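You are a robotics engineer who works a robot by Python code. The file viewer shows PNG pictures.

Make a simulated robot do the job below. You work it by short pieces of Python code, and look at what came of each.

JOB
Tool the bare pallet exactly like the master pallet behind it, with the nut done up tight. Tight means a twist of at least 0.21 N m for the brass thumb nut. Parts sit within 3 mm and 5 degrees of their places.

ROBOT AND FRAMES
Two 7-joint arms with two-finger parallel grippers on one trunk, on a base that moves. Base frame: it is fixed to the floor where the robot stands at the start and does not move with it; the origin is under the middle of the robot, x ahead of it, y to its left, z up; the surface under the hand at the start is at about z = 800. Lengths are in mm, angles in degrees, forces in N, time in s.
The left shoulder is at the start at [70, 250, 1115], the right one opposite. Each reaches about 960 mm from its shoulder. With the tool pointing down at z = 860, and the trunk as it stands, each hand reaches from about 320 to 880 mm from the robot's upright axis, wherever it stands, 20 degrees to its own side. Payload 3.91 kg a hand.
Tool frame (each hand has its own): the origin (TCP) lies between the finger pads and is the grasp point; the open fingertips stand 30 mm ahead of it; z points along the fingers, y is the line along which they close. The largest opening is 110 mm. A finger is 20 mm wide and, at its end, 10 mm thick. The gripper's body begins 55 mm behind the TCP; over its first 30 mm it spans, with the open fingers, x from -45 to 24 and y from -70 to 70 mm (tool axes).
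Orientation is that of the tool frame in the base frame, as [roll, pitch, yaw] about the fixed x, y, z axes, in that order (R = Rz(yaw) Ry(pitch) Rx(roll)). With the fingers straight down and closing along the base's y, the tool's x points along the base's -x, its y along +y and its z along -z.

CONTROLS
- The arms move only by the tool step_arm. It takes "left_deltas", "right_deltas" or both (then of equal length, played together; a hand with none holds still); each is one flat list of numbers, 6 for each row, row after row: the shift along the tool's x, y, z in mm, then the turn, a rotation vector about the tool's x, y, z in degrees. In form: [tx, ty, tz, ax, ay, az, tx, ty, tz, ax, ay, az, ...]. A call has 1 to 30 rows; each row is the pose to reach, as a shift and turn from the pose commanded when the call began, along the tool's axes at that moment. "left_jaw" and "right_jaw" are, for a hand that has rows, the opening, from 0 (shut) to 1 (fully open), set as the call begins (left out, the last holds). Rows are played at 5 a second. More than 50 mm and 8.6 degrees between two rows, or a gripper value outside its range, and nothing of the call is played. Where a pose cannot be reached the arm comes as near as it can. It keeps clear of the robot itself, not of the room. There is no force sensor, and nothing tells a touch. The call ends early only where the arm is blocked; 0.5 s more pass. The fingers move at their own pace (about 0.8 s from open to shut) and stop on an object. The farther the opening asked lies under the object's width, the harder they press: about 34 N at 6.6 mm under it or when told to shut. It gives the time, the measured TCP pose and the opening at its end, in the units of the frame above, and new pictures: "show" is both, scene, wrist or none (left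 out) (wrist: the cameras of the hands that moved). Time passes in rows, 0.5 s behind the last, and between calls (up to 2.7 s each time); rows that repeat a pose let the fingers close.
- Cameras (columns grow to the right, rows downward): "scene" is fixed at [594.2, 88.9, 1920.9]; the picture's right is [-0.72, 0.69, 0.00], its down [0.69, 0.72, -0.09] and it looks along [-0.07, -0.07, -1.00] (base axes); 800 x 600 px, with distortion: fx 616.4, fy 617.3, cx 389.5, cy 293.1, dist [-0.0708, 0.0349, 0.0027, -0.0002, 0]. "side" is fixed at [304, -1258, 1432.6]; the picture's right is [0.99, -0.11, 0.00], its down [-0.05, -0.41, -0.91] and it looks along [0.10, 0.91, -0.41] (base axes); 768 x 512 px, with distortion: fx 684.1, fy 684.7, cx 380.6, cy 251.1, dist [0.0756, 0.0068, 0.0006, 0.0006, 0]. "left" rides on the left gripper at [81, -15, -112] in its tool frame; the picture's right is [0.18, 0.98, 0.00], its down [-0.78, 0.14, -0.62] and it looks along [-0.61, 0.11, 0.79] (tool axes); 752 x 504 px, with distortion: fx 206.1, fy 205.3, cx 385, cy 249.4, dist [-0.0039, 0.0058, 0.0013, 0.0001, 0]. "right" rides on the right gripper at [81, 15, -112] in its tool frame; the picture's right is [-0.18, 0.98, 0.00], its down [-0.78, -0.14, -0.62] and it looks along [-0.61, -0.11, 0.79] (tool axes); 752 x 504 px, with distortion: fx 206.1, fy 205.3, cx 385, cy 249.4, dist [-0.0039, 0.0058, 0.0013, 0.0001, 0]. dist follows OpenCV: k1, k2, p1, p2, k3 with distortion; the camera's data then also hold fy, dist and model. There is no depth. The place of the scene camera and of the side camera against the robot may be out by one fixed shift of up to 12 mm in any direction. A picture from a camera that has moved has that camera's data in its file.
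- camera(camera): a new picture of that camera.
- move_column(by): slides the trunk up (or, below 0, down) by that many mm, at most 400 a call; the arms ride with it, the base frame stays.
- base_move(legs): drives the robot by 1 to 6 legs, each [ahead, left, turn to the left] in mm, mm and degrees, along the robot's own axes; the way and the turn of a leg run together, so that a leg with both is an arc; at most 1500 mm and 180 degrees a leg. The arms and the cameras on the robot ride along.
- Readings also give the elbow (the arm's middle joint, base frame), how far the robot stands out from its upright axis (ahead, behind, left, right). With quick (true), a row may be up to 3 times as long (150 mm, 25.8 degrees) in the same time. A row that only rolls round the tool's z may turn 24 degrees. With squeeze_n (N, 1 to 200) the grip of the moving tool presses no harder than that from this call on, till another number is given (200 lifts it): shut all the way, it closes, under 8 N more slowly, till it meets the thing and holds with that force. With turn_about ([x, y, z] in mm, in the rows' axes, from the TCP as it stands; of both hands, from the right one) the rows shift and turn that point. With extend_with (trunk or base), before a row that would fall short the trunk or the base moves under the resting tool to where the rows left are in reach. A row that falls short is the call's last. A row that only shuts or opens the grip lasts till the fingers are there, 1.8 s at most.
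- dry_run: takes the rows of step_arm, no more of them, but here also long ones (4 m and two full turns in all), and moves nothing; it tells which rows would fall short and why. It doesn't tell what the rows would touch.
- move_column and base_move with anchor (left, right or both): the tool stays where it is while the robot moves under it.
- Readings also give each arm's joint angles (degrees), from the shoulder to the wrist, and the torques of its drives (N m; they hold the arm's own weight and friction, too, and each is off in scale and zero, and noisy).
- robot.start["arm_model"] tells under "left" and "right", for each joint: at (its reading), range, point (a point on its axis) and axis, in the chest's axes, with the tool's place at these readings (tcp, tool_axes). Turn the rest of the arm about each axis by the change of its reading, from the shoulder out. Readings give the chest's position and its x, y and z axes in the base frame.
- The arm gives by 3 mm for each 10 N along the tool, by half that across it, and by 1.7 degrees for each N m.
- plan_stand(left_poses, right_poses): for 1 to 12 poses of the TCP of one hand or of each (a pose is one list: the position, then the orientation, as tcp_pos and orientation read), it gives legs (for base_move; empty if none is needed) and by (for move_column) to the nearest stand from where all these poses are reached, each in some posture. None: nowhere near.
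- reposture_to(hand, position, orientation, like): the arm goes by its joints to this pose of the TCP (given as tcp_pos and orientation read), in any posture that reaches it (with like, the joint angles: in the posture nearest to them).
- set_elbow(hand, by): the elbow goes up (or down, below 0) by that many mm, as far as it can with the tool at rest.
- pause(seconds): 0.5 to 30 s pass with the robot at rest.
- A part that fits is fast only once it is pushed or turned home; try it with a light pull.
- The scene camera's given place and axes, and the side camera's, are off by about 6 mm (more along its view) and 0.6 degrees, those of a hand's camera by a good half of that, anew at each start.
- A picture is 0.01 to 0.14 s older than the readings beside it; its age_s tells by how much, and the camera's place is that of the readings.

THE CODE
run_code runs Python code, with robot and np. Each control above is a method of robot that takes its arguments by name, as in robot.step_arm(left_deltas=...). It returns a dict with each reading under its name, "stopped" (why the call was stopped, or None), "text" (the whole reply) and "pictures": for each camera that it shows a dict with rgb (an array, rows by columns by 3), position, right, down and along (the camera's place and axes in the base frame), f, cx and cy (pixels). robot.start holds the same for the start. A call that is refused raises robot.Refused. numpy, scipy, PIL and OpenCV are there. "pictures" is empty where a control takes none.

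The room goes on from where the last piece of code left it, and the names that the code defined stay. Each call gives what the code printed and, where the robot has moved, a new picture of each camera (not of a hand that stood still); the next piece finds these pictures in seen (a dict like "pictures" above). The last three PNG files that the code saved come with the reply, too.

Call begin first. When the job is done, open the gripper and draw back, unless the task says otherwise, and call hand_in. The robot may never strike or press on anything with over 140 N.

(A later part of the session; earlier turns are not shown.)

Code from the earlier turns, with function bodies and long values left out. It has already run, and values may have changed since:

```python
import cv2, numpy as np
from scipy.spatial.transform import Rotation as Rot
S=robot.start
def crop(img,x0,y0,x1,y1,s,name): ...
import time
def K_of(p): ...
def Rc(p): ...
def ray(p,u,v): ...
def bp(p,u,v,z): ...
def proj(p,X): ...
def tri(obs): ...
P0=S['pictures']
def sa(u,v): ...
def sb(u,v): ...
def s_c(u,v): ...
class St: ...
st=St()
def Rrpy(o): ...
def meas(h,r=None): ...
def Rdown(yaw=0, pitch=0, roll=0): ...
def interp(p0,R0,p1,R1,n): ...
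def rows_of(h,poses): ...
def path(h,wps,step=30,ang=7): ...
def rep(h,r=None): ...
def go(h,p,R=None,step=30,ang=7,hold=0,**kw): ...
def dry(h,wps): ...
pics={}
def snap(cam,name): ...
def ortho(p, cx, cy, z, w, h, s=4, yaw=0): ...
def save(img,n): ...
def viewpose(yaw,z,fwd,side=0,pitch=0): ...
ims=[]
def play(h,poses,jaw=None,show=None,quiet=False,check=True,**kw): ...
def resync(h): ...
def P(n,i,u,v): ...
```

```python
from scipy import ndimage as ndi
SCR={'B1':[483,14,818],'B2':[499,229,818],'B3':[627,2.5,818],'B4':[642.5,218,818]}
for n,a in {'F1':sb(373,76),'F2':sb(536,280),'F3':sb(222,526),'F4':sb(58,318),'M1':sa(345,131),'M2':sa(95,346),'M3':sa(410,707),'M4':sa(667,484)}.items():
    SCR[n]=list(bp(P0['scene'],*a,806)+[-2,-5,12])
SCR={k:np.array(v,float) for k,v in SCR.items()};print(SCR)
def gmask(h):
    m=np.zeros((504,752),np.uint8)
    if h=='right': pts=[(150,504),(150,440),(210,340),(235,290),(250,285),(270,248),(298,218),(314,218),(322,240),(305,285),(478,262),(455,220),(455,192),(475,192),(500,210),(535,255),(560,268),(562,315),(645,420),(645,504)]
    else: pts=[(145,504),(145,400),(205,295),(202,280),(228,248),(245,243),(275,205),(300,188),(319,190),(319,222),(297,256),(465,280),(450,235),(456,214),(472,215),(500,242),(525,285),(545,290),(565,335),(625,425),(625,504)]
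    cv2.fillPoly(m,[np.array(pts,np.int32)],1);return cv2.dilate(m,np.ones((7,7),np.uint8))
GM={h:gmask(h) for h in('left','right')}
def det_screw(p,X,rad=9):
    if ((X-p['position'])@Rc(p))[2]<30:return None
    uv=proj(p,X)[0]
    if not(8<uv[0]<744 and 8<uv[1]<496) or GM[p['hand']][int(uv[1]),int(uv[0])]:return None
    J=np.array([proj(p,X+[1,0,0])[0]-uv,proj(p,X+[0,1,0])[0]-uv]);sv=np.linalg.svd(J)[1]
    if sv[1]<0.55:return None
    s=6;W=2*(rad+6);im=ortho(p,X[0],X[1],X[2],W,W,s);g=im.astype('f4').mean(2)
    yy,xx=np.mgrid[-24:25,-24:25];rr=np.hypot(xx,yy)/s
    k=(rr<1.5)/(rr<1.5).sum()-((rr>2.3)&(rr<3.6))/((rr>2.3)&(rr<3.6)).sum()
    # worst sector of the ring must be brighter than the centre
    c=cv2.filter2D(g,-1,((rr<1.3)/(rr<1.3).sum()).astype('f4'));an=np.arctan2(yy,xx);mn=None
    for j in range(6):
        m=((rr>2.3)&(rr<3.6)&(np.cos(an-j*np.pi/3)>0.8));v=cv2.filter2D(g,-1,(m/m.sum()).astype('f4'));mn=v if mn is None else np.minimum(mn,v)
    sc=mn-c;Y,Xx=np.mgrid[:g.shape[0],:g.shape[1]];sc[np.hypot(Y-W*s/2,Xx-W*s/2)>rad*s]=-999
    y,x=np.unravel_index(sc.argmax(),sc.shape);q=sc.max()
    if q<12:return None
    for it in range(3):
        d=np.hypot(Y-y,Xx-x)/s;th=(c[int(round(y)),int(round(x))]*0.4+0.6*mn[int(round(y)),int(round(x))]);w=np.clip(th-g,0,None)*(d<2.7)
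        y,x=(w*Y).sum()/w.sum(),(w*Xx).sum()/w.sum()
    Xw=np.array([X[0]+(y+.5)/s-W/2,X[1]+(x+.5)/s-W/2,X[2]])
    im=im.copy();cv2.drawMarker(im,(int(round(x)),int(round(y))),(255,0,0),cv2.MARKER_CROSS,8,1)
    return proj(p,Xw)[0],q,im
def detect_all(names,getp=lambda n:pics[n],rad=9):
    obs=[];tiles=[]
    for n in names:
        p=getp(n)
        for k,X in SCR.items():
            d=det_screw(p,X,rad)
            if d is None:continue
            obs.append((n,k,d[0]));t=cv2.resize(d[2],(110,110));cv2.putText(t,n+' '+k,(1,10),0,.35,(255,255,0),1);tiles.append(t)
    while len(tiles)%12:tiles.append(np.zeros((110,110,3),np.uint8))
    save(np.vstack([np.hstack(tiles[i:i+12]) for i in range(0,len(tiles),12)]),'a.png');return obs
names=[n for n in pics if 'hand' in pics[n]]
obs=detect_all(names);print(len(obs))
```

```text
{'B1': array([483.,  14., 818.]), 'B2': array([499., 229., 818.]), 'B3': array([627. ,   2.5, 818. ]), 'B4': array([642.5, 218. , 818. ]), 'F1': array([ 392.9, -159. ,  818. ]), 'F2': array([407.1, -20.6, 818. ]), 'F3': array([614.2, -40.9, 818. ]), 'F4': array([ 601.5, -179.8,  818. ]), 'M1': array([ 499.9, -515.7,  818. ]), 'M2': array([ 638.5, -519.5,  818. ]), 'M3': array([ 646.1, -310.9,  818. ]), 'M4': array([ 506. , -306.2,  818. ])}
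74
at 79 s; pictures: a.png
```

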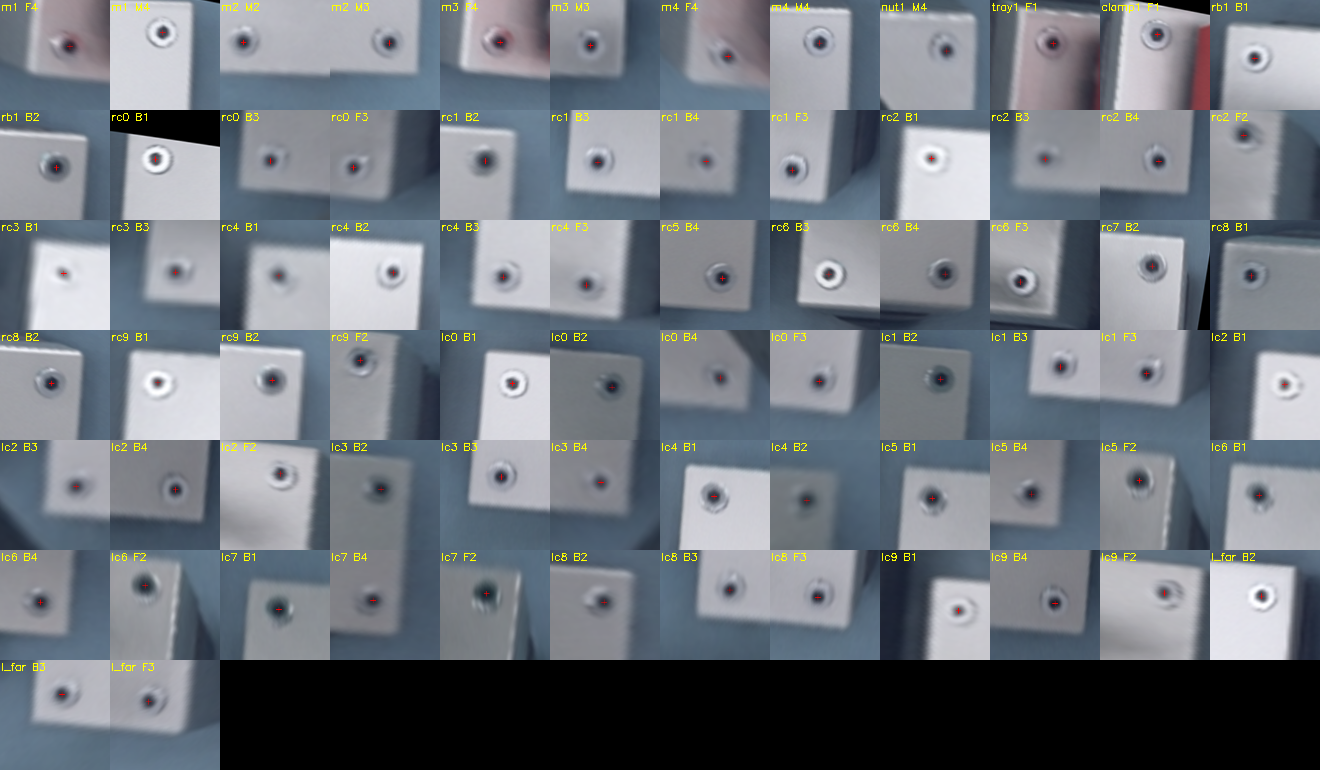

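```python
from scipy.optimize import least_squares
MC={'left':np.zeros(6),'right':np.zeros(6)}
VC={}
def corr(p,mc=None,vc=None):
    # mount correction in camera axes (mm, deg), view correction in base axes about the TCP
    mc=MC[p['hand']] if mc is None else mc
    R=Rc(p);o=np.array(p['position'],float)+R@mc[:3];R=R@Rot.from_rotvec(np.radians(mc[3:6])).as_matrix()
    if vc is not None:
        dR=Rot.from_rotvec(np.radians(vc[3:])).as_matrix();t=p['tcp'][0];o=t+dR@(o-t)+vc[:3];R=dR@R
    q=dict(p);q['position']=o;q['right'],q['down'],q['along']=R[:,0],R[:,1],R[:,2];return q
def cp(n): return corr(pics[n],None,VC.get(n))
def bundle(obs,sp=1.0,sr=0.08):
    vn=sorted({o[0] for o in obs});pn=sorted({o[1] for o in obs})
    x0=np.concatenate([MC['left'],MC['right']]+[SCR[k] for k in pn]+[VC.get(n,np.zeros(6)) for n in vn])
    def un(x): return {'left':x[:6],'right':x[6:12]},{k:x[12+3*i:15+3*i] for i,k in enumerate(pn)},{n:x[12+3*len(pn)+6*i:18+3*len(pn)+6*i] for i,n in enumerate(vn)}
    by={n:[o for o in obs if o[0]==n] for n in vn}
    def f(x):
        mc,pt,vc=un(x);r=[]
        for n in vn:
            q=corr(pics[n],mc[pics[n]['hand']],vc[n]);r.append((proj(q,[pt[o[1]] for o in by[n]])-[o[2] for o in by[n]]).ravel()/0.3)
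        for n in vn:r.append(vc[n]/np.array([sp]*3+[sr]*3))
        for h in mc:r.append(mc[h]/np.array([3]*3+[.4]*3))
        zs=np.array([pt[k][2] for k in pn if k[0]=='B']);r.append((zs-zs.mean())/0.2)
        for g in 'FM':
            zs=np.array([pt[k][2] for k in pn if k[0]==g])
            if len(zs):r.append((zs-zs.mean())/0.2)
        return np.concatenate(r)
    s=least_squares(f,x0,loss='soft_l1',f_scale=2,max_nfev=30);mc,pt,vc=un(s.x)
    cov=np.linalg.pinv(s.jac.T@s.jac);sd=np.sqrt(np.diag(cov))
    MC.update(mc);SCR.update(pt);VC.update(vc)
    print('rms px',np.sqrt(np.mean((s.fun[:2*len(obs)]*.3)**2)))
    for h,i in(('left',0),('right',6)):print(h,np.round(mc[h],2).tolist(),np.round(sd[i:i+6],2).tolist())
    for k in pn:print(k,pt[k])
    for n in vn:print(n,np.round(vc[n],2).tolist(),len(by[n]))
t=time.time();bundle(obs);print(time.time()-t)
```

```text
rms px 0.062674402912593
left [-2.93, 3.51, 0.13, -0.06, 0.21, -0.07] [0.54, 1.1, 1.23, 0.14, 0.13, 0.14]
right [2.14, 0.15, 2.55, -0.16, -0.28, 0.11] [0.59, 1.03, 1.18, 0.13, 0.14, 0.15]
B1 [485.2  17.1 822.7]
B2 [501.  226.7 822.7]
B3 [624.9   6.4 822.7]
B4 [640.8 216.1 822.6]
F1 [ 390.8 -159.6  822.6]
F2 [405.2 -21.  822.6]
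F3 [614.4 -42.7 822.6]
F4 [ 599.8 -182.   822.6]
M2 [ 634.9 -524.1  822.9]
M3 [ 643.2 -314.   822.9]
M4 [ 503.4 -308.1  822.9]
clamp1 [-0.01, -0.19, -0.07, -0.0, -0.0, 0.0] 1
l_far [0.52, -0.13, -0.07, -0.01, -0.01, -0.02] 3
lc0 [-1.36, -0.81, 0.18, -0.01, 0.01, 0.03] 4
lc1 [0.22, -0.17, 0.01, -0.0, -0.0, 0.06] 3
lc2 [0.6, -0.48, -0.48, 0.01, -0.02, -0.01] 4
lc3 [-0.01, -0.18, -0.3, -0.02, 0.0, 0.04] 3
lc4 [-0.95, 0.03, 1.11, 0.01, 0.02, 0.02] 2
lc5 [-0.35, -0.47, -0.17, -0.01, 0.0, 0.01] 3
lc6 [0.12, 0.17, -0.87, 0.01, -0.01, -0.01] 3
lc7 [-0.22, -0.86, 0.62, -0.02, 0.02, 0.0] 3
lc8 [-0.1, -0.66, 0.18, 0.0, 0.01, -0.05] 3
lc9 [0.07, -1.38, 0.13, -0.01, -0.01, -0.04] 3
m1 [-0.09, 0.37, 0.14, 0.01, 0.0, 0.0] 2
m2 [-0.3, 0.01, -0.09, -0.0, 0.0, 0.0] 2
m3 [0.0, 0.27, 0.28, 0.01, 0.0, 0.0] 2
m4 [-0.27, -0.07, -0.13, -0.0, 0.0, -0.01] 2
nut1 [0.68, -0.59, 0.05, -0.0, -0.0, -0.01] 1
rb1 [-0.61, 0.16, -1.03, 0.0, -0.0, 0.03] 2
rc0 [-0.01, 0.12, 0.02, 0.0, 0.0, 0.0] 3
rc1 [0.96, 1.22, 0.84, 0.01, -0.01, -0.01] 4
rc2 [0.06, 0.26, -0.43, 0.0, -0.01, 0.05] 4
rc3 [-0.36, -0.51, 0.29, -0.01, 0.01, 0.01] 2
rc4 [-0.14, 0.3, 0.05, -0.01, -0.01, -0.06] 4
rc5 [0.63, 0.77, 0.59, 0.01, -0.01, 0.0] 1
rc6 [-0.1, 0.5, -0.16, 0.02, -0.0, -0.01] 3
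rc7 [0.28, 0.68, -0.16, 0.0, -0.0, -0.01] 1
rc8 [0.74, 0.98, -0.49, 0.01, -0.01, 0.0] 2
rc9 [-0.14, 0.41, -0.12, -0.01, 0.01, -0.02] 3
tray1 [0.01, 0.19, 0.12, 0.0, 0.0, -0.0] 1
36.44549012184143
at 79 s; pictures: none, as the robot has not moved
```

```python
def Rz(a): return Rot.from_euler('z',a,degrees=True).as_matrix()
ZP=822.4
BC=np.mean([SCR['B%d'%i] for i in(1,2,3,4)],0);BC[2]=ZP
d=(SCR['B2']-SCR['B1'])+(SCR['B4']-SCR['B3']);BY=np.degrees(np.arctan2(-d[0],d[1]))
MCn=(SCR['M2']+SCR['M4'])/2;MCn[2]=ZP+.2;d=SCR['M3']-SCR['M2'];MY=np.degrees(np.arctan2(-d[0],d[1]))+180
print(BC,BY,MCn,MY)
def B(x,y,z=0): return BC+Rz(BY)@np.array([x,y,z],float)
def M(x,y,z=0): return MCn+Rz(MY)@np.array([x,y,z],float)
def toB(X): return Rz(BY).T@(np.array(X)-BC)
def toM(X): return Rz(MY).T@(np.array(X)-MCn)
def grid(im,x,y,w,h,s,g=10,lab=True):
    im=im.copy();ov=im.copy()
    for yy in np.arange(np.ceil((y-w/2)/g)*g,y+w/2,g):
        u=int(round((yy-y+w/2)*s-.5));cv2.line(ov,(u,0),(u,im.shape[0]),(0,255,0),1)
        if lab:cv2.putText(im,'%d'%yy,(u+2,11),0,.38,(255,0,255),1);cv2.putText(ov,'%d'%yy,(u+2,11),0,.38,(255,0,255),1)
    for xx in np.arange(np.ceil((x-h/2)/g)*g,x+h/2,g):
        v=int(round((xx-x+h/2)*s-.5));cv2.line(ov,(0,v),(im.shape[1],v),(0,255,0),1)
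        if lab:cv2.putText(im,'%d'%xx,(1,v-2),0,.38,(255,0,255),1);cv2.putText(ov,'%d'%xx,(1,v-2),0,.38,(255,0,255),1)
    return cv2.addWeighted(im,.75,ov,.25,0)
def oB(p,x,y,z,w,h,s,g=10):
    c=B(x,y,z);im=ortho(p,c[0],c[1],c[2],w,h,s,BY);return grid(im,x,y,w,h,s,g) if g else im
def oM(p,x,y,z,w,h,s,g=10):
    c=M(x,y,z);im=ortho(p,c[0],c[1],c[2],w,h,s,MY);return grid(im,x,y,w,h,s,g) if g else im
def oW(p,x,y,z,w,h,s,g=10):
    im=ortho(p,x,y,z,w,h,s,0);return grid(im,x,y,w,h,s,g) if g else im
vs=['rb1','rc0','rc1','rc2','rc3','rc4','rc5','rc7','rc8','lc0','lc1','lc2','lc3','lc4','lc5','lc7','lc8']
save(grid(np.median([oB(cp(n),0,0,0,240,170,5,0) for n in vs],0).astype('u1'),0,0,240,170,5),'a.png')
save(oB(cp('rc0'),0,0,0,240,170,5),'b.png')
save(oM(cp('m1'),0,0,22,240,170,5),'c.png')
```

```text
[563.  116.6 822.4] -4.3273242685539905 [ 569.2 -416.1  822.6] 177.75232551962566
at 79 s; pictures: a.png, b.png, c.png
```

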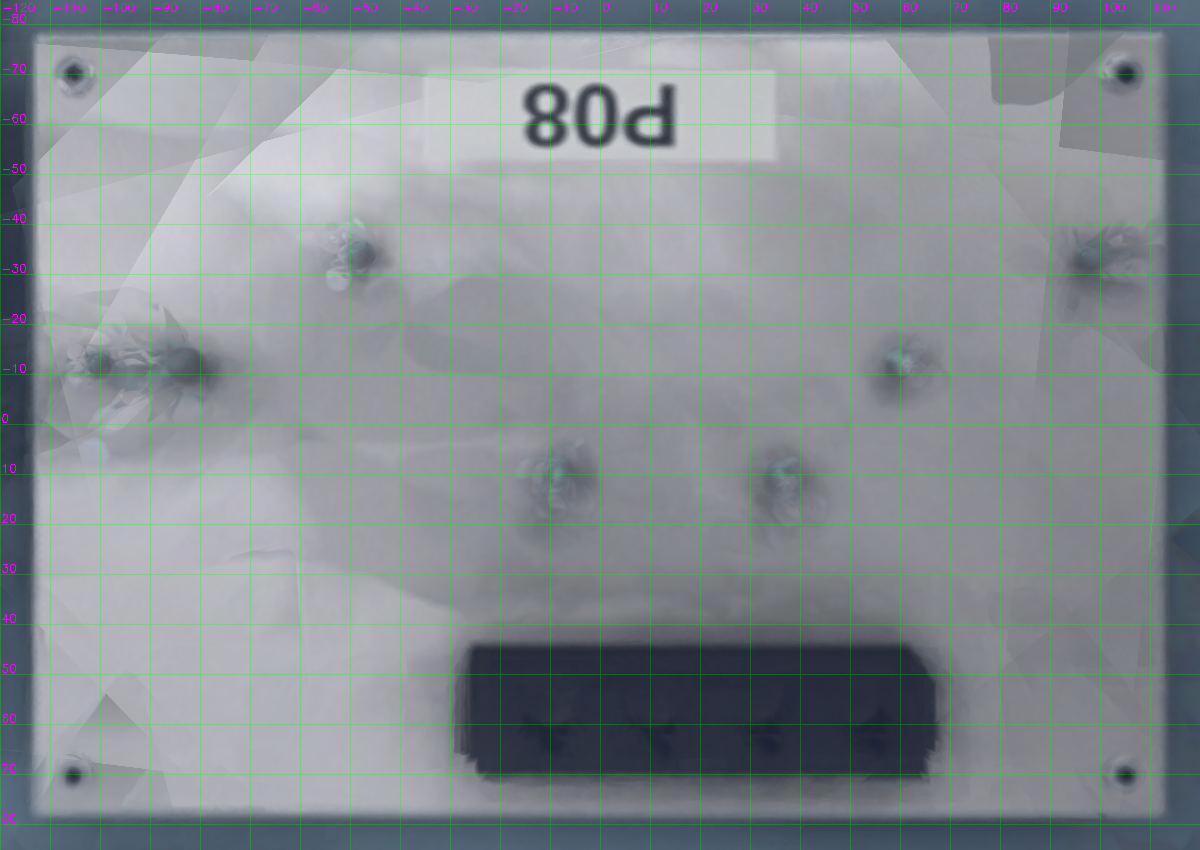

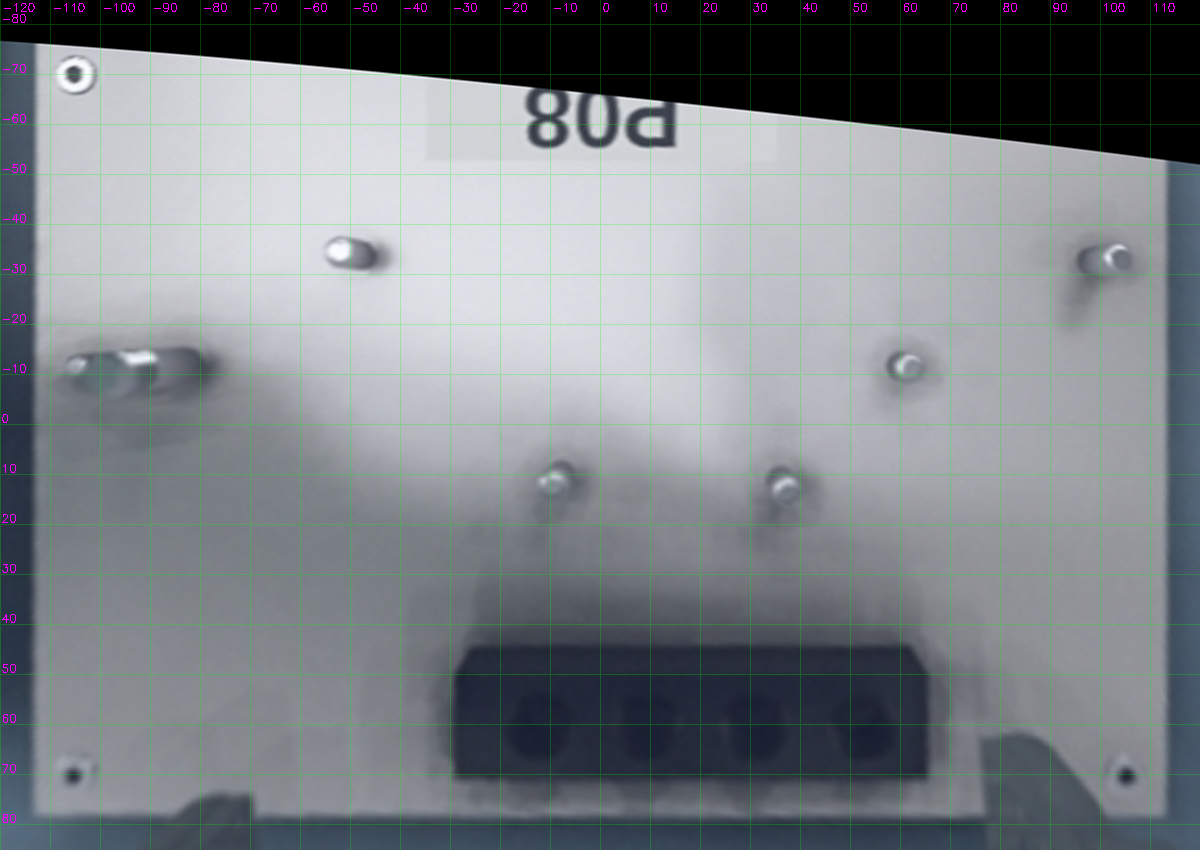

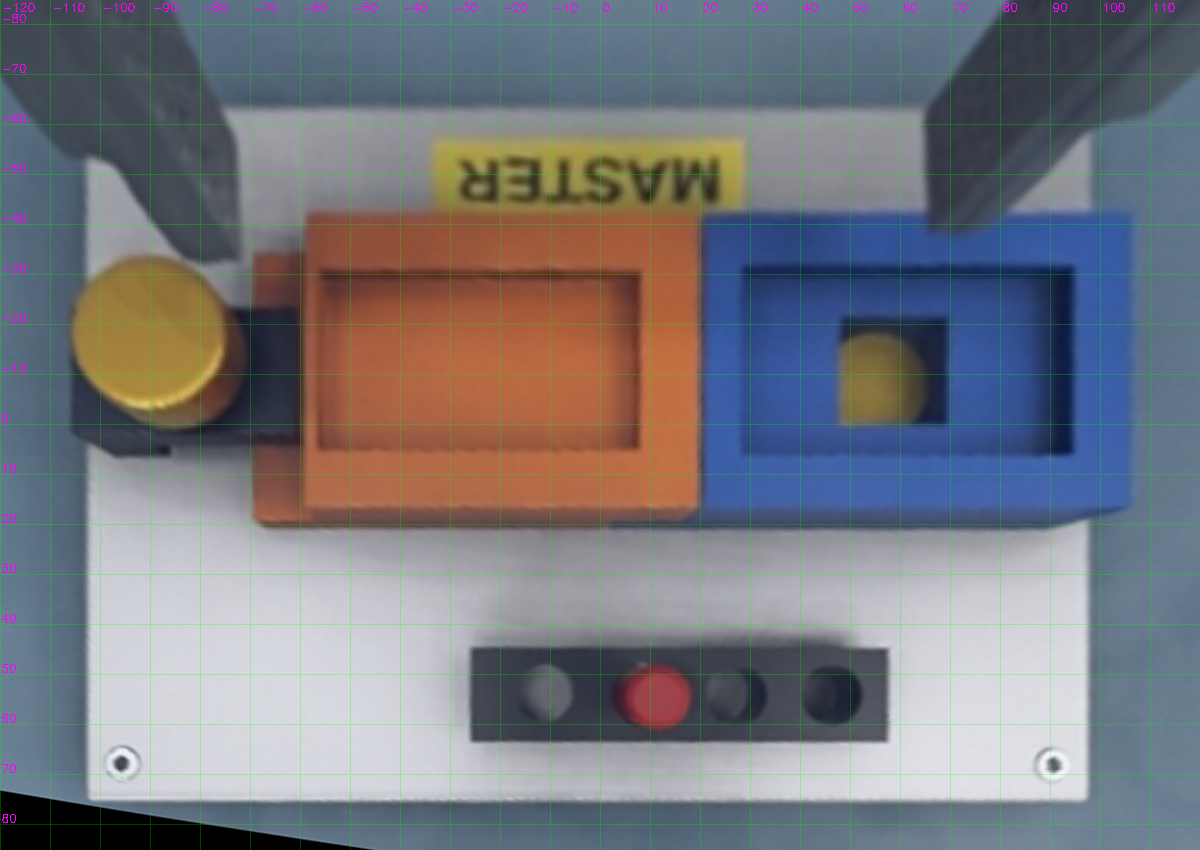

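```python
def c35(n,x0,u,v,s=3.5): return (cp(n),x0+(u+.5)/s-.5,(v+.5)/s-.5)
m1=lambda u,v:c35('m1',200,u,v);m2=lambda u,v:c35('m2',250,u,v);m3=lambda u,v:c35('m3',150,u,v);m4=lambda u,v:c35('m4',180,u,v,3.2)
for n,o in {'blue out corner':[m1(255,803),m2(105,542),m3(84,724),m4(226,798)],
 'joint far':[m1(554,765),m2(545,470),m3(403,680),m4(468,770)],
 'joint near':[m1(500,530),m3(256,395),m4(386,638)],
 'orange far end':[m1(849,727),m2(996,398),m3(721,631),m4(704,739)],
 'orange near end':[m1(858,478),m3(648,324),m4(690,594)],
 'flange near top':[m1(907,458),m3(740,309),m4(745,543)],
 'flange far top':[m1(891,693),m2(1031,377),m3(787,603)],
 'clamp heel near top':[m1(1071,519),m3(919,378),m4(879,596)],
 'clamp toe near top':[m3(695,418),m4(704,604)],
 'nut top':[m1(987,614),m3(807,485),m4(800,692)],
 'peg top':[m1(482,313),m3(112,85),m4(332,519)],
 'strip':[m1(686,343),m4(529,484)],
 'window':[m1(429,709),m2(368,379),m3(257,613),m4(353,733)],
 'disc':[m2(297,309),m1(389,660)],
 'bluepocket':[m1(278,763),m2(139,471),m3(100,679),m4(237,777)],
 'step':[m1(574,499),m4(453,567)]}.items():
    X,r=tri(o);print(n,toM(X),np.abs(r).max())
vs=['rc0','rc1','rc3','rc4','rc5','rc8','lc0','lc1','lc3','lc4','lc5','lc6']
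rows=[]
for (x,y) in [(-12,-83),(-12,-100),(-34,-48),(10,-8),(10,36),(-34,98),(-12,60)]:
    zs=[24,26,28,29,30,31,32,34] if y==-83 else [4,5,6,7,8,9,10,12]
    row=[]
    for z in zs:
        im=np.median([oB(cp(n),x,y,z,16,16,9,0) for n in vs],0).astype('u1');im=cv2.normalize(im,None,0,255,cv2.NORM_MINMAX)
        cv2.drawMarker(im,(72,72),(255,0,0),cv2.MARKER_CROSS,8,1);cv2.putText(im,'%d,%d z%d'%(x,y,z),(1,10),0,.4,(255,255,0),1);row.append(im)
    rows.append(np.hstack(row))
save(np.vstack(rows),'a.png')
```

```text
blue out corner [-40.6 104.3  25.3] 1.5
joint far [-40.4  19.5  26.3] 0.5
joint near [17.5 18.4 25.8] 1.3
orange far end [-40.5 -57.9  25.6] 0.6
orange near end [ 17.  -58.2  25.1] 0.5
flange near top [ 16.6 -73.4   8.4] 0.5
flange far top [-40.7 -72.8   9.4] 0.4
clamp heel near top [   0.9 -107.3   17.7] 0.6
clamp toe near top [  0.5 -61.   10.9] 1.0
nut top [-11.2 -83.8  36.6] 1.1
peg top [54.6 10.1 32.7] 2.1
strip [ 44.4 -26.1  13.8] 0.1
window [-22.4  49.3  20.2] 1.0
disc [-11.6  59.9   9.3] 0.9
bluepocket [-30.3  92.8  24.8] 0.6
step [17.6  3.7  1.5] 0.2
at 79 s; pictures: a.png
```

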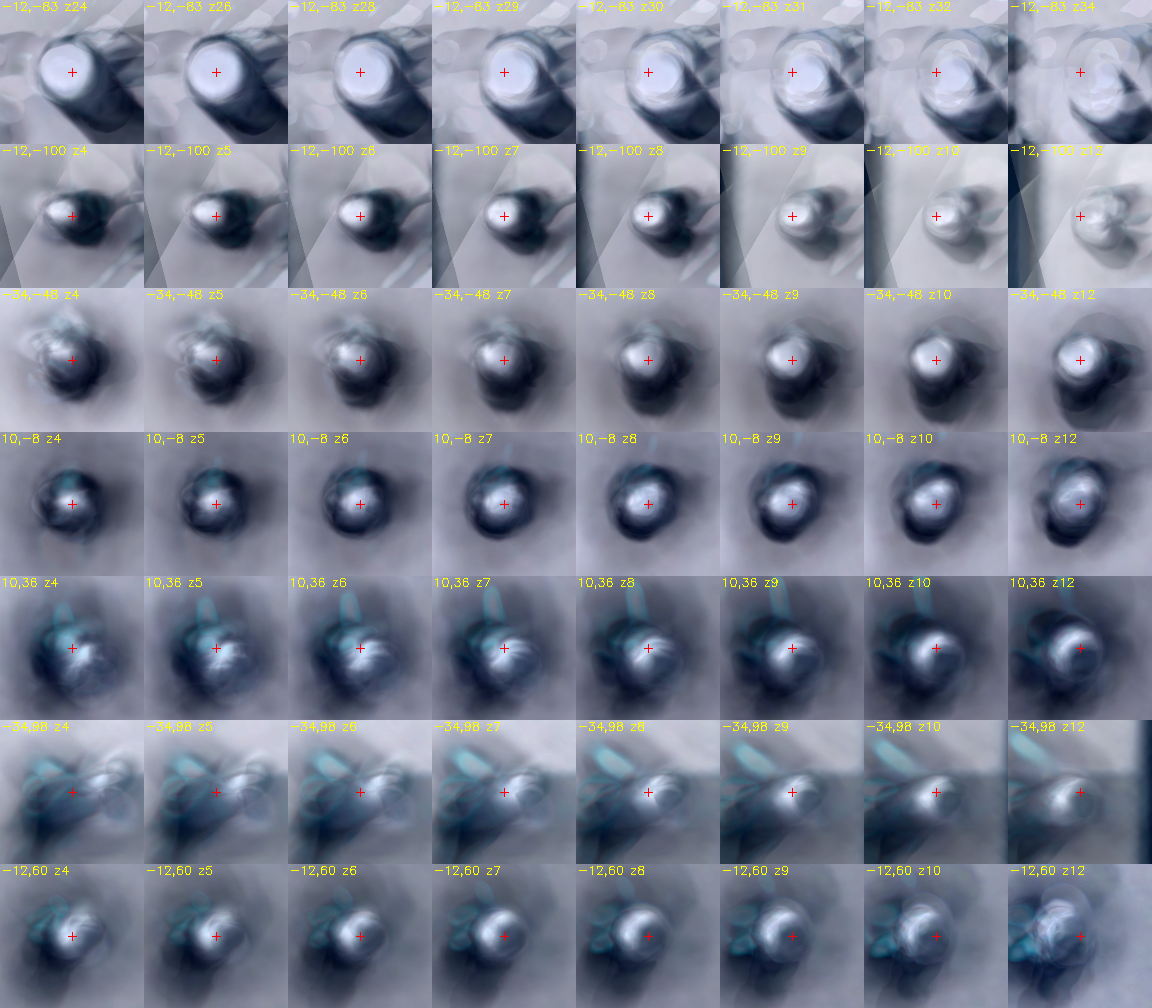

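```python
def toolpts(p,T): return p['tcp'][0]+np.atleast_2d(np.array(T,float))@p['tcp'][1].T
def zoom(p,x0,y0,x1,y1,s,pts=None,lines=None):
    im=cv2.resize(p['rgb'][y0:y1,x0:x1],None,fx=s,fy=s,interpolation=cv2.INTER_CUBIC)
    f=lambda X:((proj(p,X)-[x0,y0]+.5)*s-.5)
    if pts is not None:
        for u in f(pts):cv2.circle(im,(int(u[0]*16),int(u[1]*16)),32,(255,0,0),1,cv2.LINE_AA,4)
    if lines is not None:
        for L in lines:cv2.polylines(im,[np.round(f(L)*16).astype('i4')],False,(0,255,0),1,cv2.LINE_AA,4)
    return im
def fing(p,w):
    L=[]
    for sg in(-1,1):
        L.append(toolpts(p,[[10,sg*w/2,0],[10,sg*w/2,30],[-10,sg*w/2,30],[-10,sg*w/2,0]]))
        L.append(toolpts(p,[[10,sg*w/2,30],[10,sg*(w/2+10),30],[10,sg*(w/2+10),15]]))
    return L
go('right',(400,-260,885),Rdown(),hold=3,jaw=50);snap('right','tray2');w2=st.last['right_opening']
go('right',(385,-230,880),Rdown(-90),hold=3,jaw=25);snap('right','tray3');w3=st.last['right_opening']
go('right',(440,-300,880),Rdown(-90),hold=3,jaw=0);snap('right','tray4');w4=st.last['right_opening']
go('right',(440,-250,890),Rdown(-180),hold=3,jaw=110);snap('right','tray5')
save(np.vstack([zoom(cp(n),280,170,520,270,5,lines=fing(cp(n),w)) for n,w in[('tray1',110),('tray2',w2),('tray3',w3)]]),'a.png')
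save(np.vstack([np.hstack([pics[n]['rgb'][:300,100:700] for n in ns]) for ns in[('tray2','tray3'),('tray4','tray5')]]),'b.png')
```

```text
right t 81.7 pos [ 399.2 -260.   886.7] ori [-179.9, 0.0, 179.8] err [-0.8  0.   1.7] [-0.1, 0.0, -0.2] open 49.4 
   q [87.3, 64.8, -94.0, 135.9, -95.7, 86.4, -108.4] tau [13.08, -0.24, 7.45, -0.09, -0.19, -0.23, -0.11]  
right t 85.0 pos [ 383.1 -229.6  880. ] ori [-180.0, 0.1, 90.0] err [-1.9  0.4  0. ] [-0.1, 0.0, -0.0] open 24.5 
   q [85.5, 60.1, -93.2, 138.1, -96.9, 87.1, -11.8] tau [13.86, 0.76, 7.08, 0.55, -0.12, -0.29, -0.22]  
right t 86.3 pos [ 438.5 -301.   880.4] ori [-179.9, 0.0, 90.0] err [-1.5 -1.   0.4] [0.0, 0.1, -0.0] open 0.0 
   q [85.4, 67.8, -91.8, 128.5, -95.3, 86.5, -29.1] tau [13.84, 0.29, 7.91, 0.65, -0.26, -0.23, -0.1]  
right t 89.6 pos [ 438.5 -250.   889.5] ori [179.8, 0.0, -0.2] err [-1.5  0.  -0.5] [-0.2, 0.0, -0.2] open 109.9 
   q [84.3, 60.3, -90.0, 129.4, -95.6, 88.1, 69.4] tau [14.43, 0.47, 7.91, 0.08, -0.17, -0.27, -0.21]
at 90 s; pictures: scene, right, side, a.png, b.png
```

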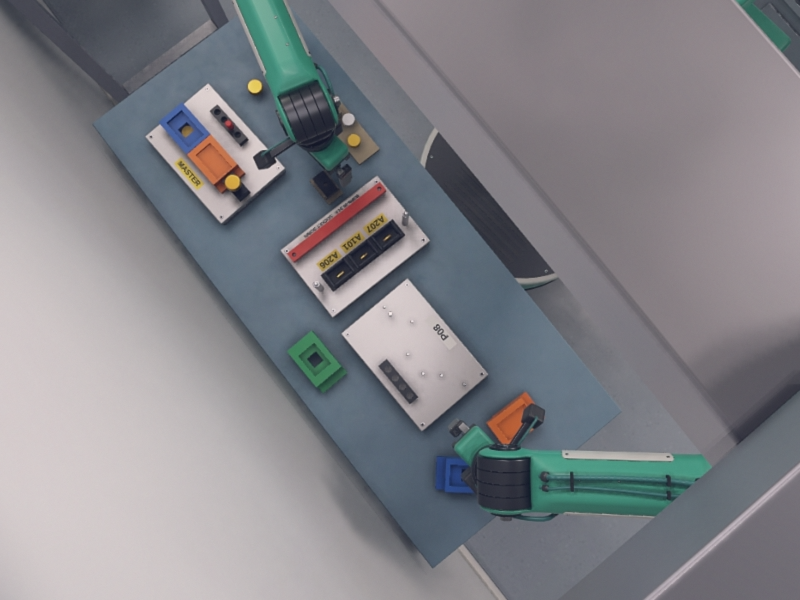

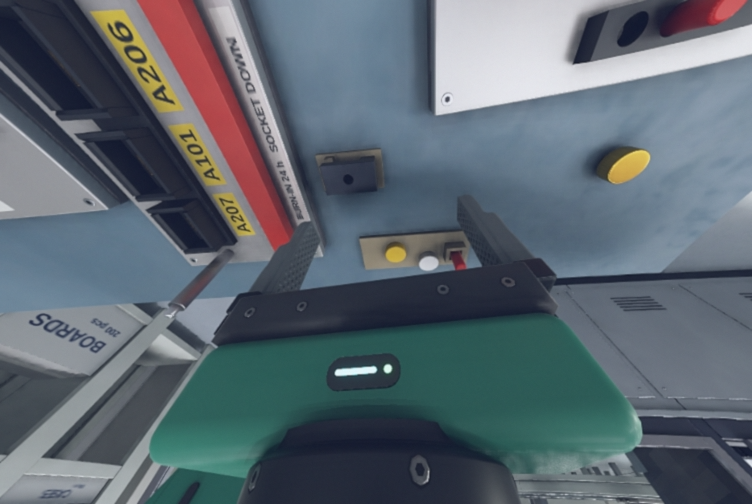

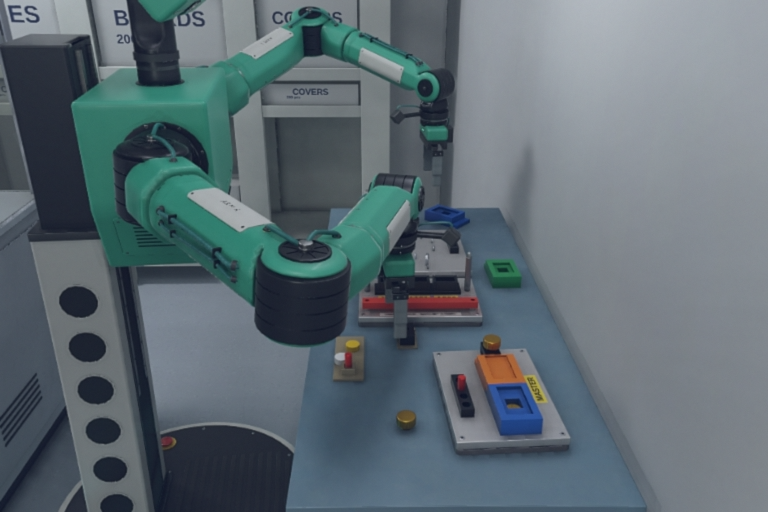

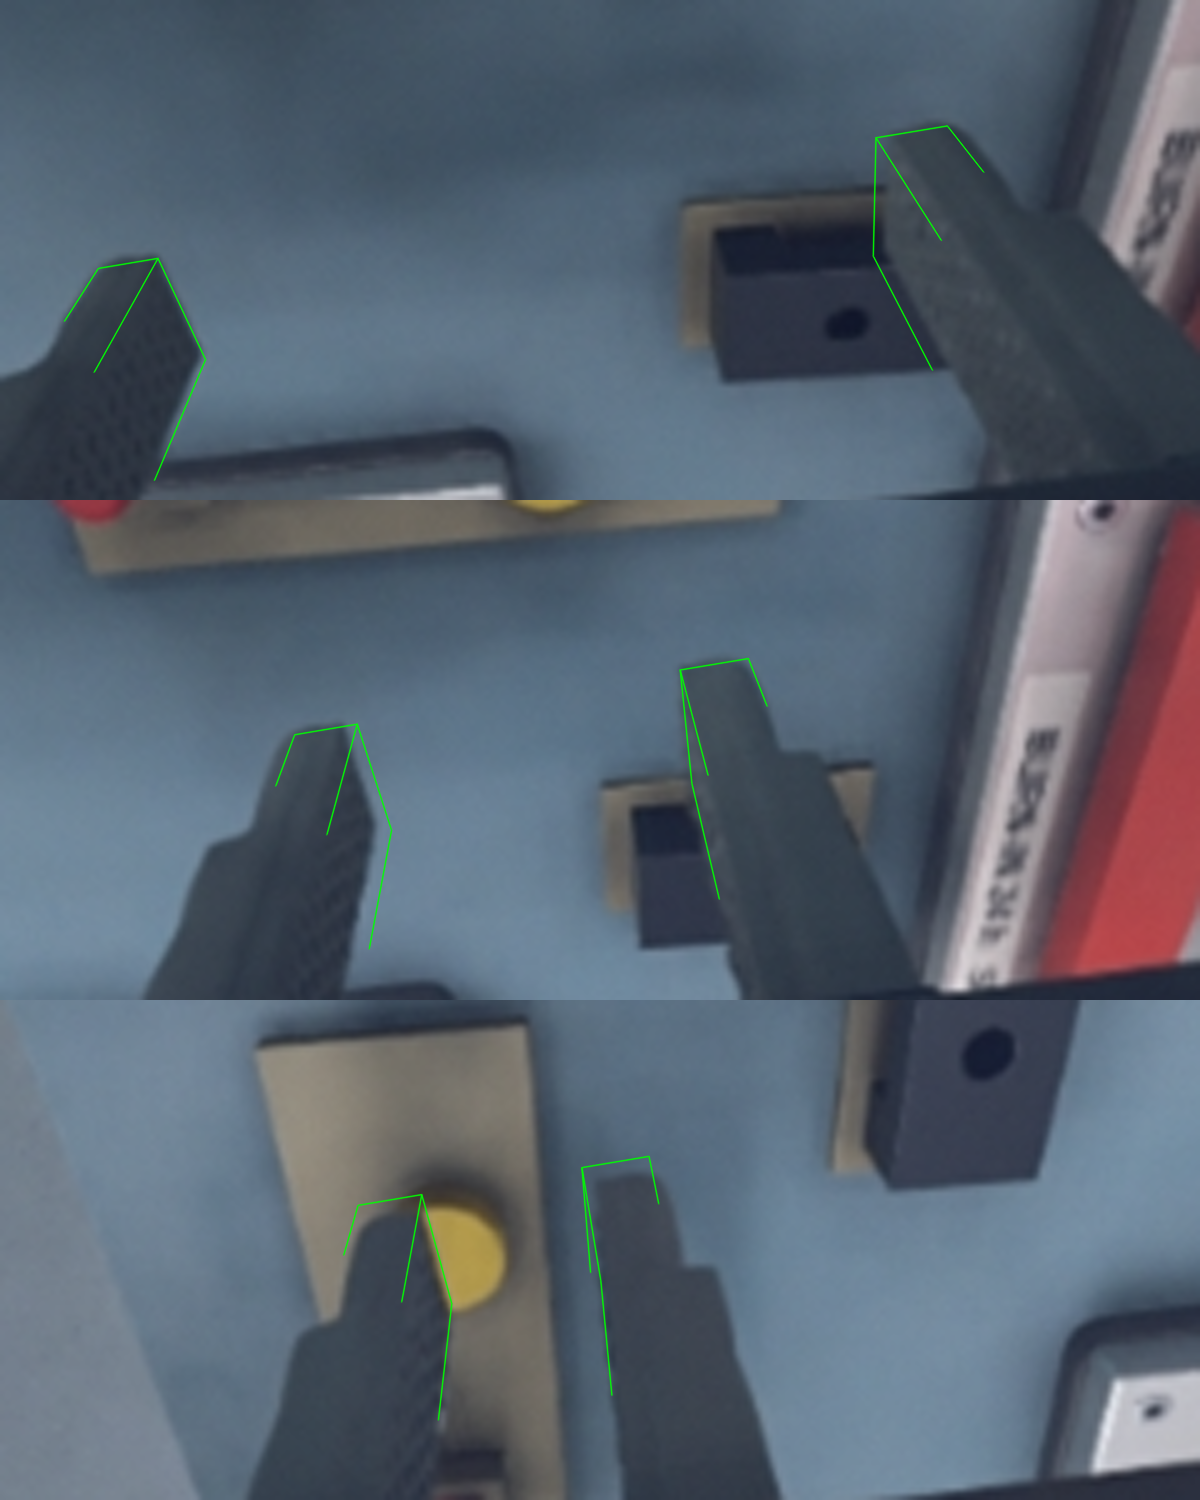

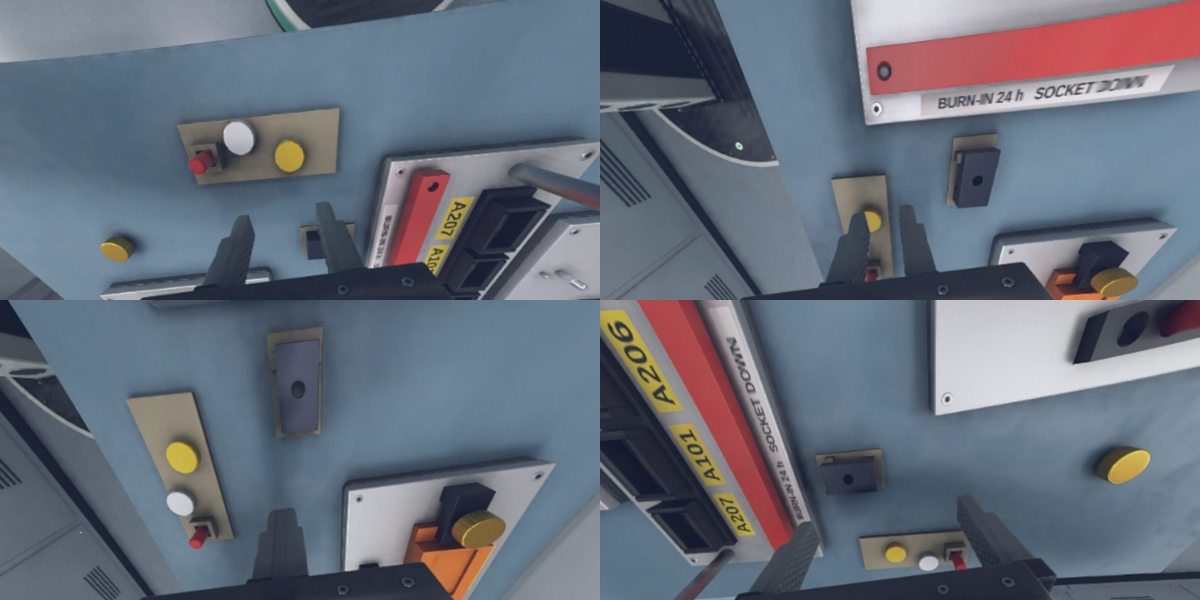

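```python
r=robot.camera(camera='right');print([k for k in r],r['text'])
NM={}
for h in('left','right'):
    t,R=meas(h,S);p=P0[h];NM[h]=(R.T@(p['position']-t),R.T@Rc(p));print(h,np.round(NM[h][0],2).tolist(),np.round(NM[h][1].T,4).tolist())
for i in range(5):
    r=robot.pause(seconds=0.5);p=robot.camera(camera='right')['pictures']['right'];t,R=meas('right',r)
    print(r['clock'],r['right_tcp_pos'],r['right_orientation'],r['chest position'],p['position'],np.round(R.T@(p['position']-t),2).tolist(),r['right_joint torques'])
for i in range(4):
    r=go('right',st.cmd['right'][0],None,show='wrist',quiet=True);p=r['pictures']['right'];t,R=meas('right',r)
    print(r['clock'],r['right_tcp_pos'],r['right_orientation'],r['chest position'],p['position'],np.round(R.T@(p['position']-t),2).tolist(),np.round((R.T@Rc(p)).T,4).tolist())
```

```text
['stopped', 'text', 'taken', 'pictures'] taken
left [82.61, -12.56, -110.16] [[0.1765, 0.9843, -0.0003], [-0.7757, 0.1389, -0.6156], [-0.6059, 0.1089, 0.7881]]
right [81.77, 14.84, -113.53] [[-0.1799, 0.9837, 0.0012], [-0.7744, -0.1409, -0.6168], [-0.6065, -0.1119, 0.7871]]
90.1 [438.5, -250.0, 889.5] [179.8, 0.0, -0.1] [3.5, 0.1, 1118.7] [ 518.8 -264.9 1003. ] [80.33, 15.16, -113.45] [14.88, 0.65, 8.07, 0.35, -0.17, -0.26, -0.2]
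90.6 [438.5, -250.0, 889.5] [179.8, 0.0, -0.1] [3.5, 0.1, 1118.7] [ 518.8 -264.9 1003. ] [80.33, 15.16, -113.45] [14.93, 0.77, 8.05, 0.42, -0.18, -0.25, -0.15]
91.1 [438.5, -250.0, 889.5] [179.8, 0.0, -0.1] [3.5, 0.1, 1118.7] [ 518.8 -265.  1003. ] [80.33, 15.26, -113.45] [14.85, 0.76, 7.97, 0.26, -0.19, -0.25, -0.14]
91.7 [438.5, -250.0, 889.5] [179.8, 0.0, -0.1] [3.5, 0.1, 1118.7] [ 518.8 -265.  1003. ] [80.33, 15.26, -113.45] [14.76, 0.54, 7.92, 0.46, -0.17, -0.25, -0.14]
92.2 [438.5, -250.0, 889.5] [179.8, 0.0, -0.1] [3.5, 0.1, 1118.7] [ 518.8 -265.  1003. ] [80.33, 15.26, -113.45] [14.8, 0.62, 7.95, 0.34, -0.18, -0.26, -0.14]
92.4 [438.5, -250.0, 889.5] [179.8, 0.0, -0.1] [3.5, 0.1, 1118.7] [ 518.8 -265.  1003. ] [80.33, 15.26, -113.45] [[-0.1786, 0.9839, -0.0], [-0.7756, -0.1408, -0.6153], [-0.6054, -0.1099, 0.7883]]
92.7 [438.5, -250.0, 889.5] [179.8, 0.0, -0.1] [3.5, 0.1, 1118.7] [ 518.8 -264.9 1003. ] [80.33, 15.16, -113.45] [[-0.1786, 0.9839, 0.0], [-0.7756, -0.1408, -0.6153], [-0.6054, -0.1099, 0.7883]]
93.0 [438.5, -250.0, 889.5] [179.8, 0.0, -0.1] [3.5, 0.1, 1118.7] [ 518.8 -264.9 1003. ] [80.33, 15.16, -113.45] [[-0.1786, 0.9839, -0.0], [-0.7756, -0.1408, -0.6153], [-0.6054, -0.1099, 0.7883]]
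93.3 [438.5, -250.0, 889.5] [179.8, 0.0, -0.1] [3.5, 0.1, 1118.7] [ 518.8 -264.9 1003. ] [80.33, 15.16, -113.45] [[-0.1786, 0.9839, -0.0], [-0.7756, -0.1408, -0.6153], [-0.6054, -0.1099, 0.7883]]
at 93 s; pictures: scene, side
```

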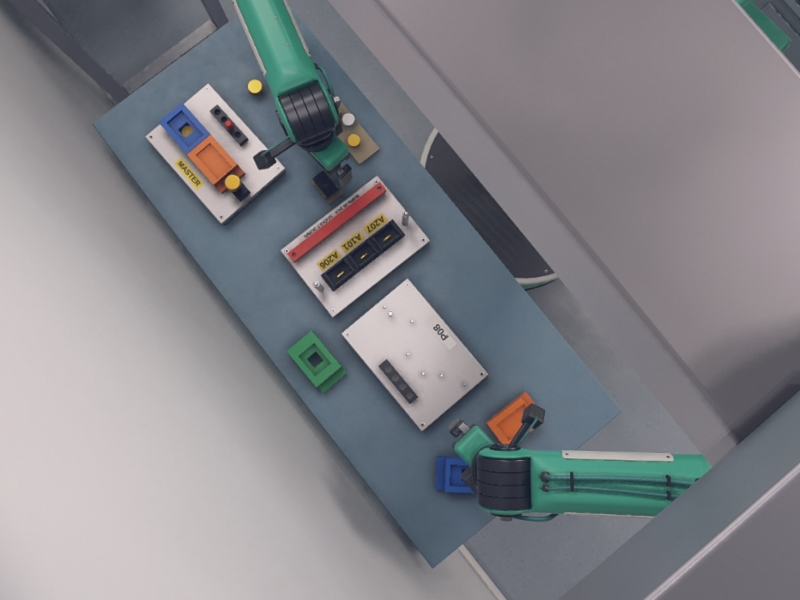

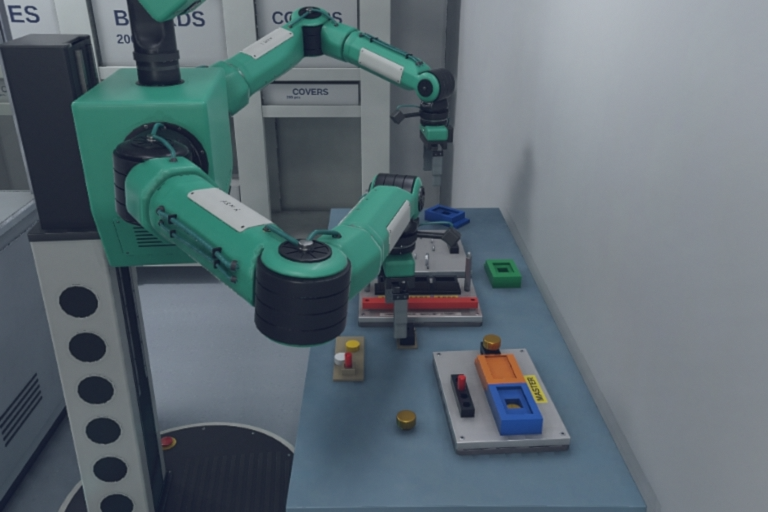

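```python
for h in('left','right'):
    L=[pics[n] for n in pics if pics[n].get('hand')==h]
    t=np.array([p['tcp'][1].T@(p['position']-p['tcp'][0]) for p in L]);Rm=Rot.from_matrix([p['tcp'][1].T@Rc(p) for p in L])
    print(h,t.mean(0),t.std(0),np.round(np.degrees((Rm*Rm.mean().inv()).as_rotvec()).std(0),3).tolist(),np.round(Rm.mean().as_matrix().T,4).tolist())
    NM[h]=(np.array([81,-15 if h=='left' else 15,-112.]),Rm.mean().as_matrix())
def tcp_of_cam(p):
    R=Rc(p)@NM[p['hand']][1].T;return np.array(p['position'])-R@NM[p['hand']][0],R
A=[]
for n in VC:
    p=pics[n];t,R=tcp_of_cam(p);print(n,'cam-tcp',t,'read-cam',p['tcp'][0]-t,'VC',VC[n][:3]);A.append(np.r_[p['tcp'][0]-t,VC[n][:3]])
A=np.array(A);print(np.round(np.corrcoef(A.T)[:3,3:],2).tolist())
```

```text
left [  80.5  -14.3 -112.1] [0.6 0.8 0.8] [0.062, 0.076, 0.082] [[0.1773, 0.9842, 0.0002], [-0.7762, 0.1399, -0.6147], [-0.605, 0.1089, 0.7887]]
right [  81.1   14.5 -112.7] [1.1 0.7 0.6] [0.081, 0.087, 0.061] [[-0.1785, 0.9839, 0.0007], [-0.7757, -0.1403, -0.6154], [-0.6054, -0.1104, 0.7882]]
clamp1 cam-tcp [ 487.6 -234.7  876.2] read-cam [-0.   0.2 -0.4] VC [-0.  -0.2 -0.1]
l_far cam-tcp [599.8 301.  959.3] read-cam [ 0.1 -1.7 -1.1] VC [ 0.5 -0.1 -0.1]
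lc0 cam-tcp [572.9 123.3 900.7] read-cam [-1.1 -1.1  0.2] VC [-1.4 -0.8  0.2]
lc1 cam-tcp [611.4 123.4 895.3] read-cam [-0.5 -0.4 -1.2] VC [ 0.2 -0.2  0. ]
lc2 cam-tcp [582.1  99.2 916. ] read-cam [0.2 1.  0.5] VC [ 0.6 -0.5 -0.5]
lc3 cam-tcp [579.7 140.3 915.7] read-cam [ 1.1 -0.8 -1. ] VC [-0.  -0.2 -0.3]
lc4 cam-tcp [563.2 142.3 924.2] read-cam [0.8 0.4 0.8] VC [-0.9  0.   1.1]
lc5 cam-tcp [552.6 140.  919.4] read-cam [-0.1 -1.8 -0.2] VC [-0.3 -0.5 -0.2]
lc6 cam-tcp [552.3 139.  920.5] read-cam [ 0.4 -1.  -0.9] VC [ 0.1  0.2 -0.9]
lc7 cam-tcp [571.  111.  924.4] read-cam [0.6 0.  1.1] VC [-0.2 -0.9  0.6]
lc8 cam-tcp [554.  100.8 935.6] read-cam [-0.3 -2.  -0.2] VC [-0.1 -0.7  0.2]
lc9 cam-tcp [572.3 111.2 920.4] read-cam [-1.6 -0.7  1. ] VC [ 0.1 -1.4  0.1]
m1 cam-tcp [ 598.9 -411.5  906.8] read-cam [ 0.9  2.  -0.2] VC [-0.1  0.4  0.1]
m2 cam-tcp [ 663.7 -461.9  886.6] read-cam [ 0.4  1.  -0.9] VC [-0.3  0.  -0.1]
m3 cam-tcp [ 637.9 -342.1  902.8] read-cam [ 0.2  1.  -1.1] VC [0.  0.3 0.3]
m4 cam-tcp [ 557.4 -370.3  897.2] read-cam [-0.3  0.9 -0.9] VC [-0.3 -0.1 -0.1]
nut1 cam-tcp [ 467.2 -440.3  861.5] read-cam [ 0.2  0.6 -0.3] VC [ 0.7 -0.6  0.1]
rb1 cam-tcp [561.  119.3 900.8] read-cam [-2.   0.9 -1. ] VC [-0.6  0.2 -1. ]
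rc0 cam-tcp [619.9 119.2 895.5] read-cam [ 0.4  0.1 -1. ] VC [-0.   0.1  0. ]
rc1 cam-tcp [587.1 144.8 915.6] read-cam [ 1.8  1.8 -1. ] VC [1.  1.2 0.8]
rc2 cam-tcp [588.5  95.1 916.4] read-cam [ 0.2 -0.2 -1.1] VC [ 0.1  0.3 -0.4]
rc3 cam-tcp [563.5  75.  926.2] read-cam [1.2 0.3 0. ] VC [-0.4 -0.5  0.3]
rc4 cam-tcp [535.3  91.7 916. ] read-cam [-0.  -0.3 -1.5] VC [-0.1  0.3  0. ]
rc5 cam-tcp [518.3 118.4 900.8] read-cam [ 2.2  1.4 -1. ] VC [0.6 0.8 0.6]
rc6 cam-tcp [565.5 119.2 906.6] read-cam [ 0.2  0.2 -0.6] VC [-0.1  0.5 -0.2]
rc7 cam-tcp [564.4 129.7 915.8] read-cam [ 0.8  0.8 -0.6] VC [ 0.3  0.7 -0.2]
rc8 cam-tcp [562.7 118.8 901.1] read-cam [ 2.1  1.1 -0.9] VC [ 0.7  1.  -0.5]
rc9 cam-tcp [583.3 120.1 930.9] read-cam [0.9 0.5 0.5] VC [-0.1  0.4 -0.1]
tray1 cam-tcp [ 418.  -279.8  881.9] read-cam [ 1.1 -0.3 -0.2] VC [0.  0.2 0.1]
[[0.48, 0.6, 0.36], [0.28, 0.57, 0.15], [-0.33, -0.58, 0.35]]
at 93 s; pictures: none, as the robot has not moved
```

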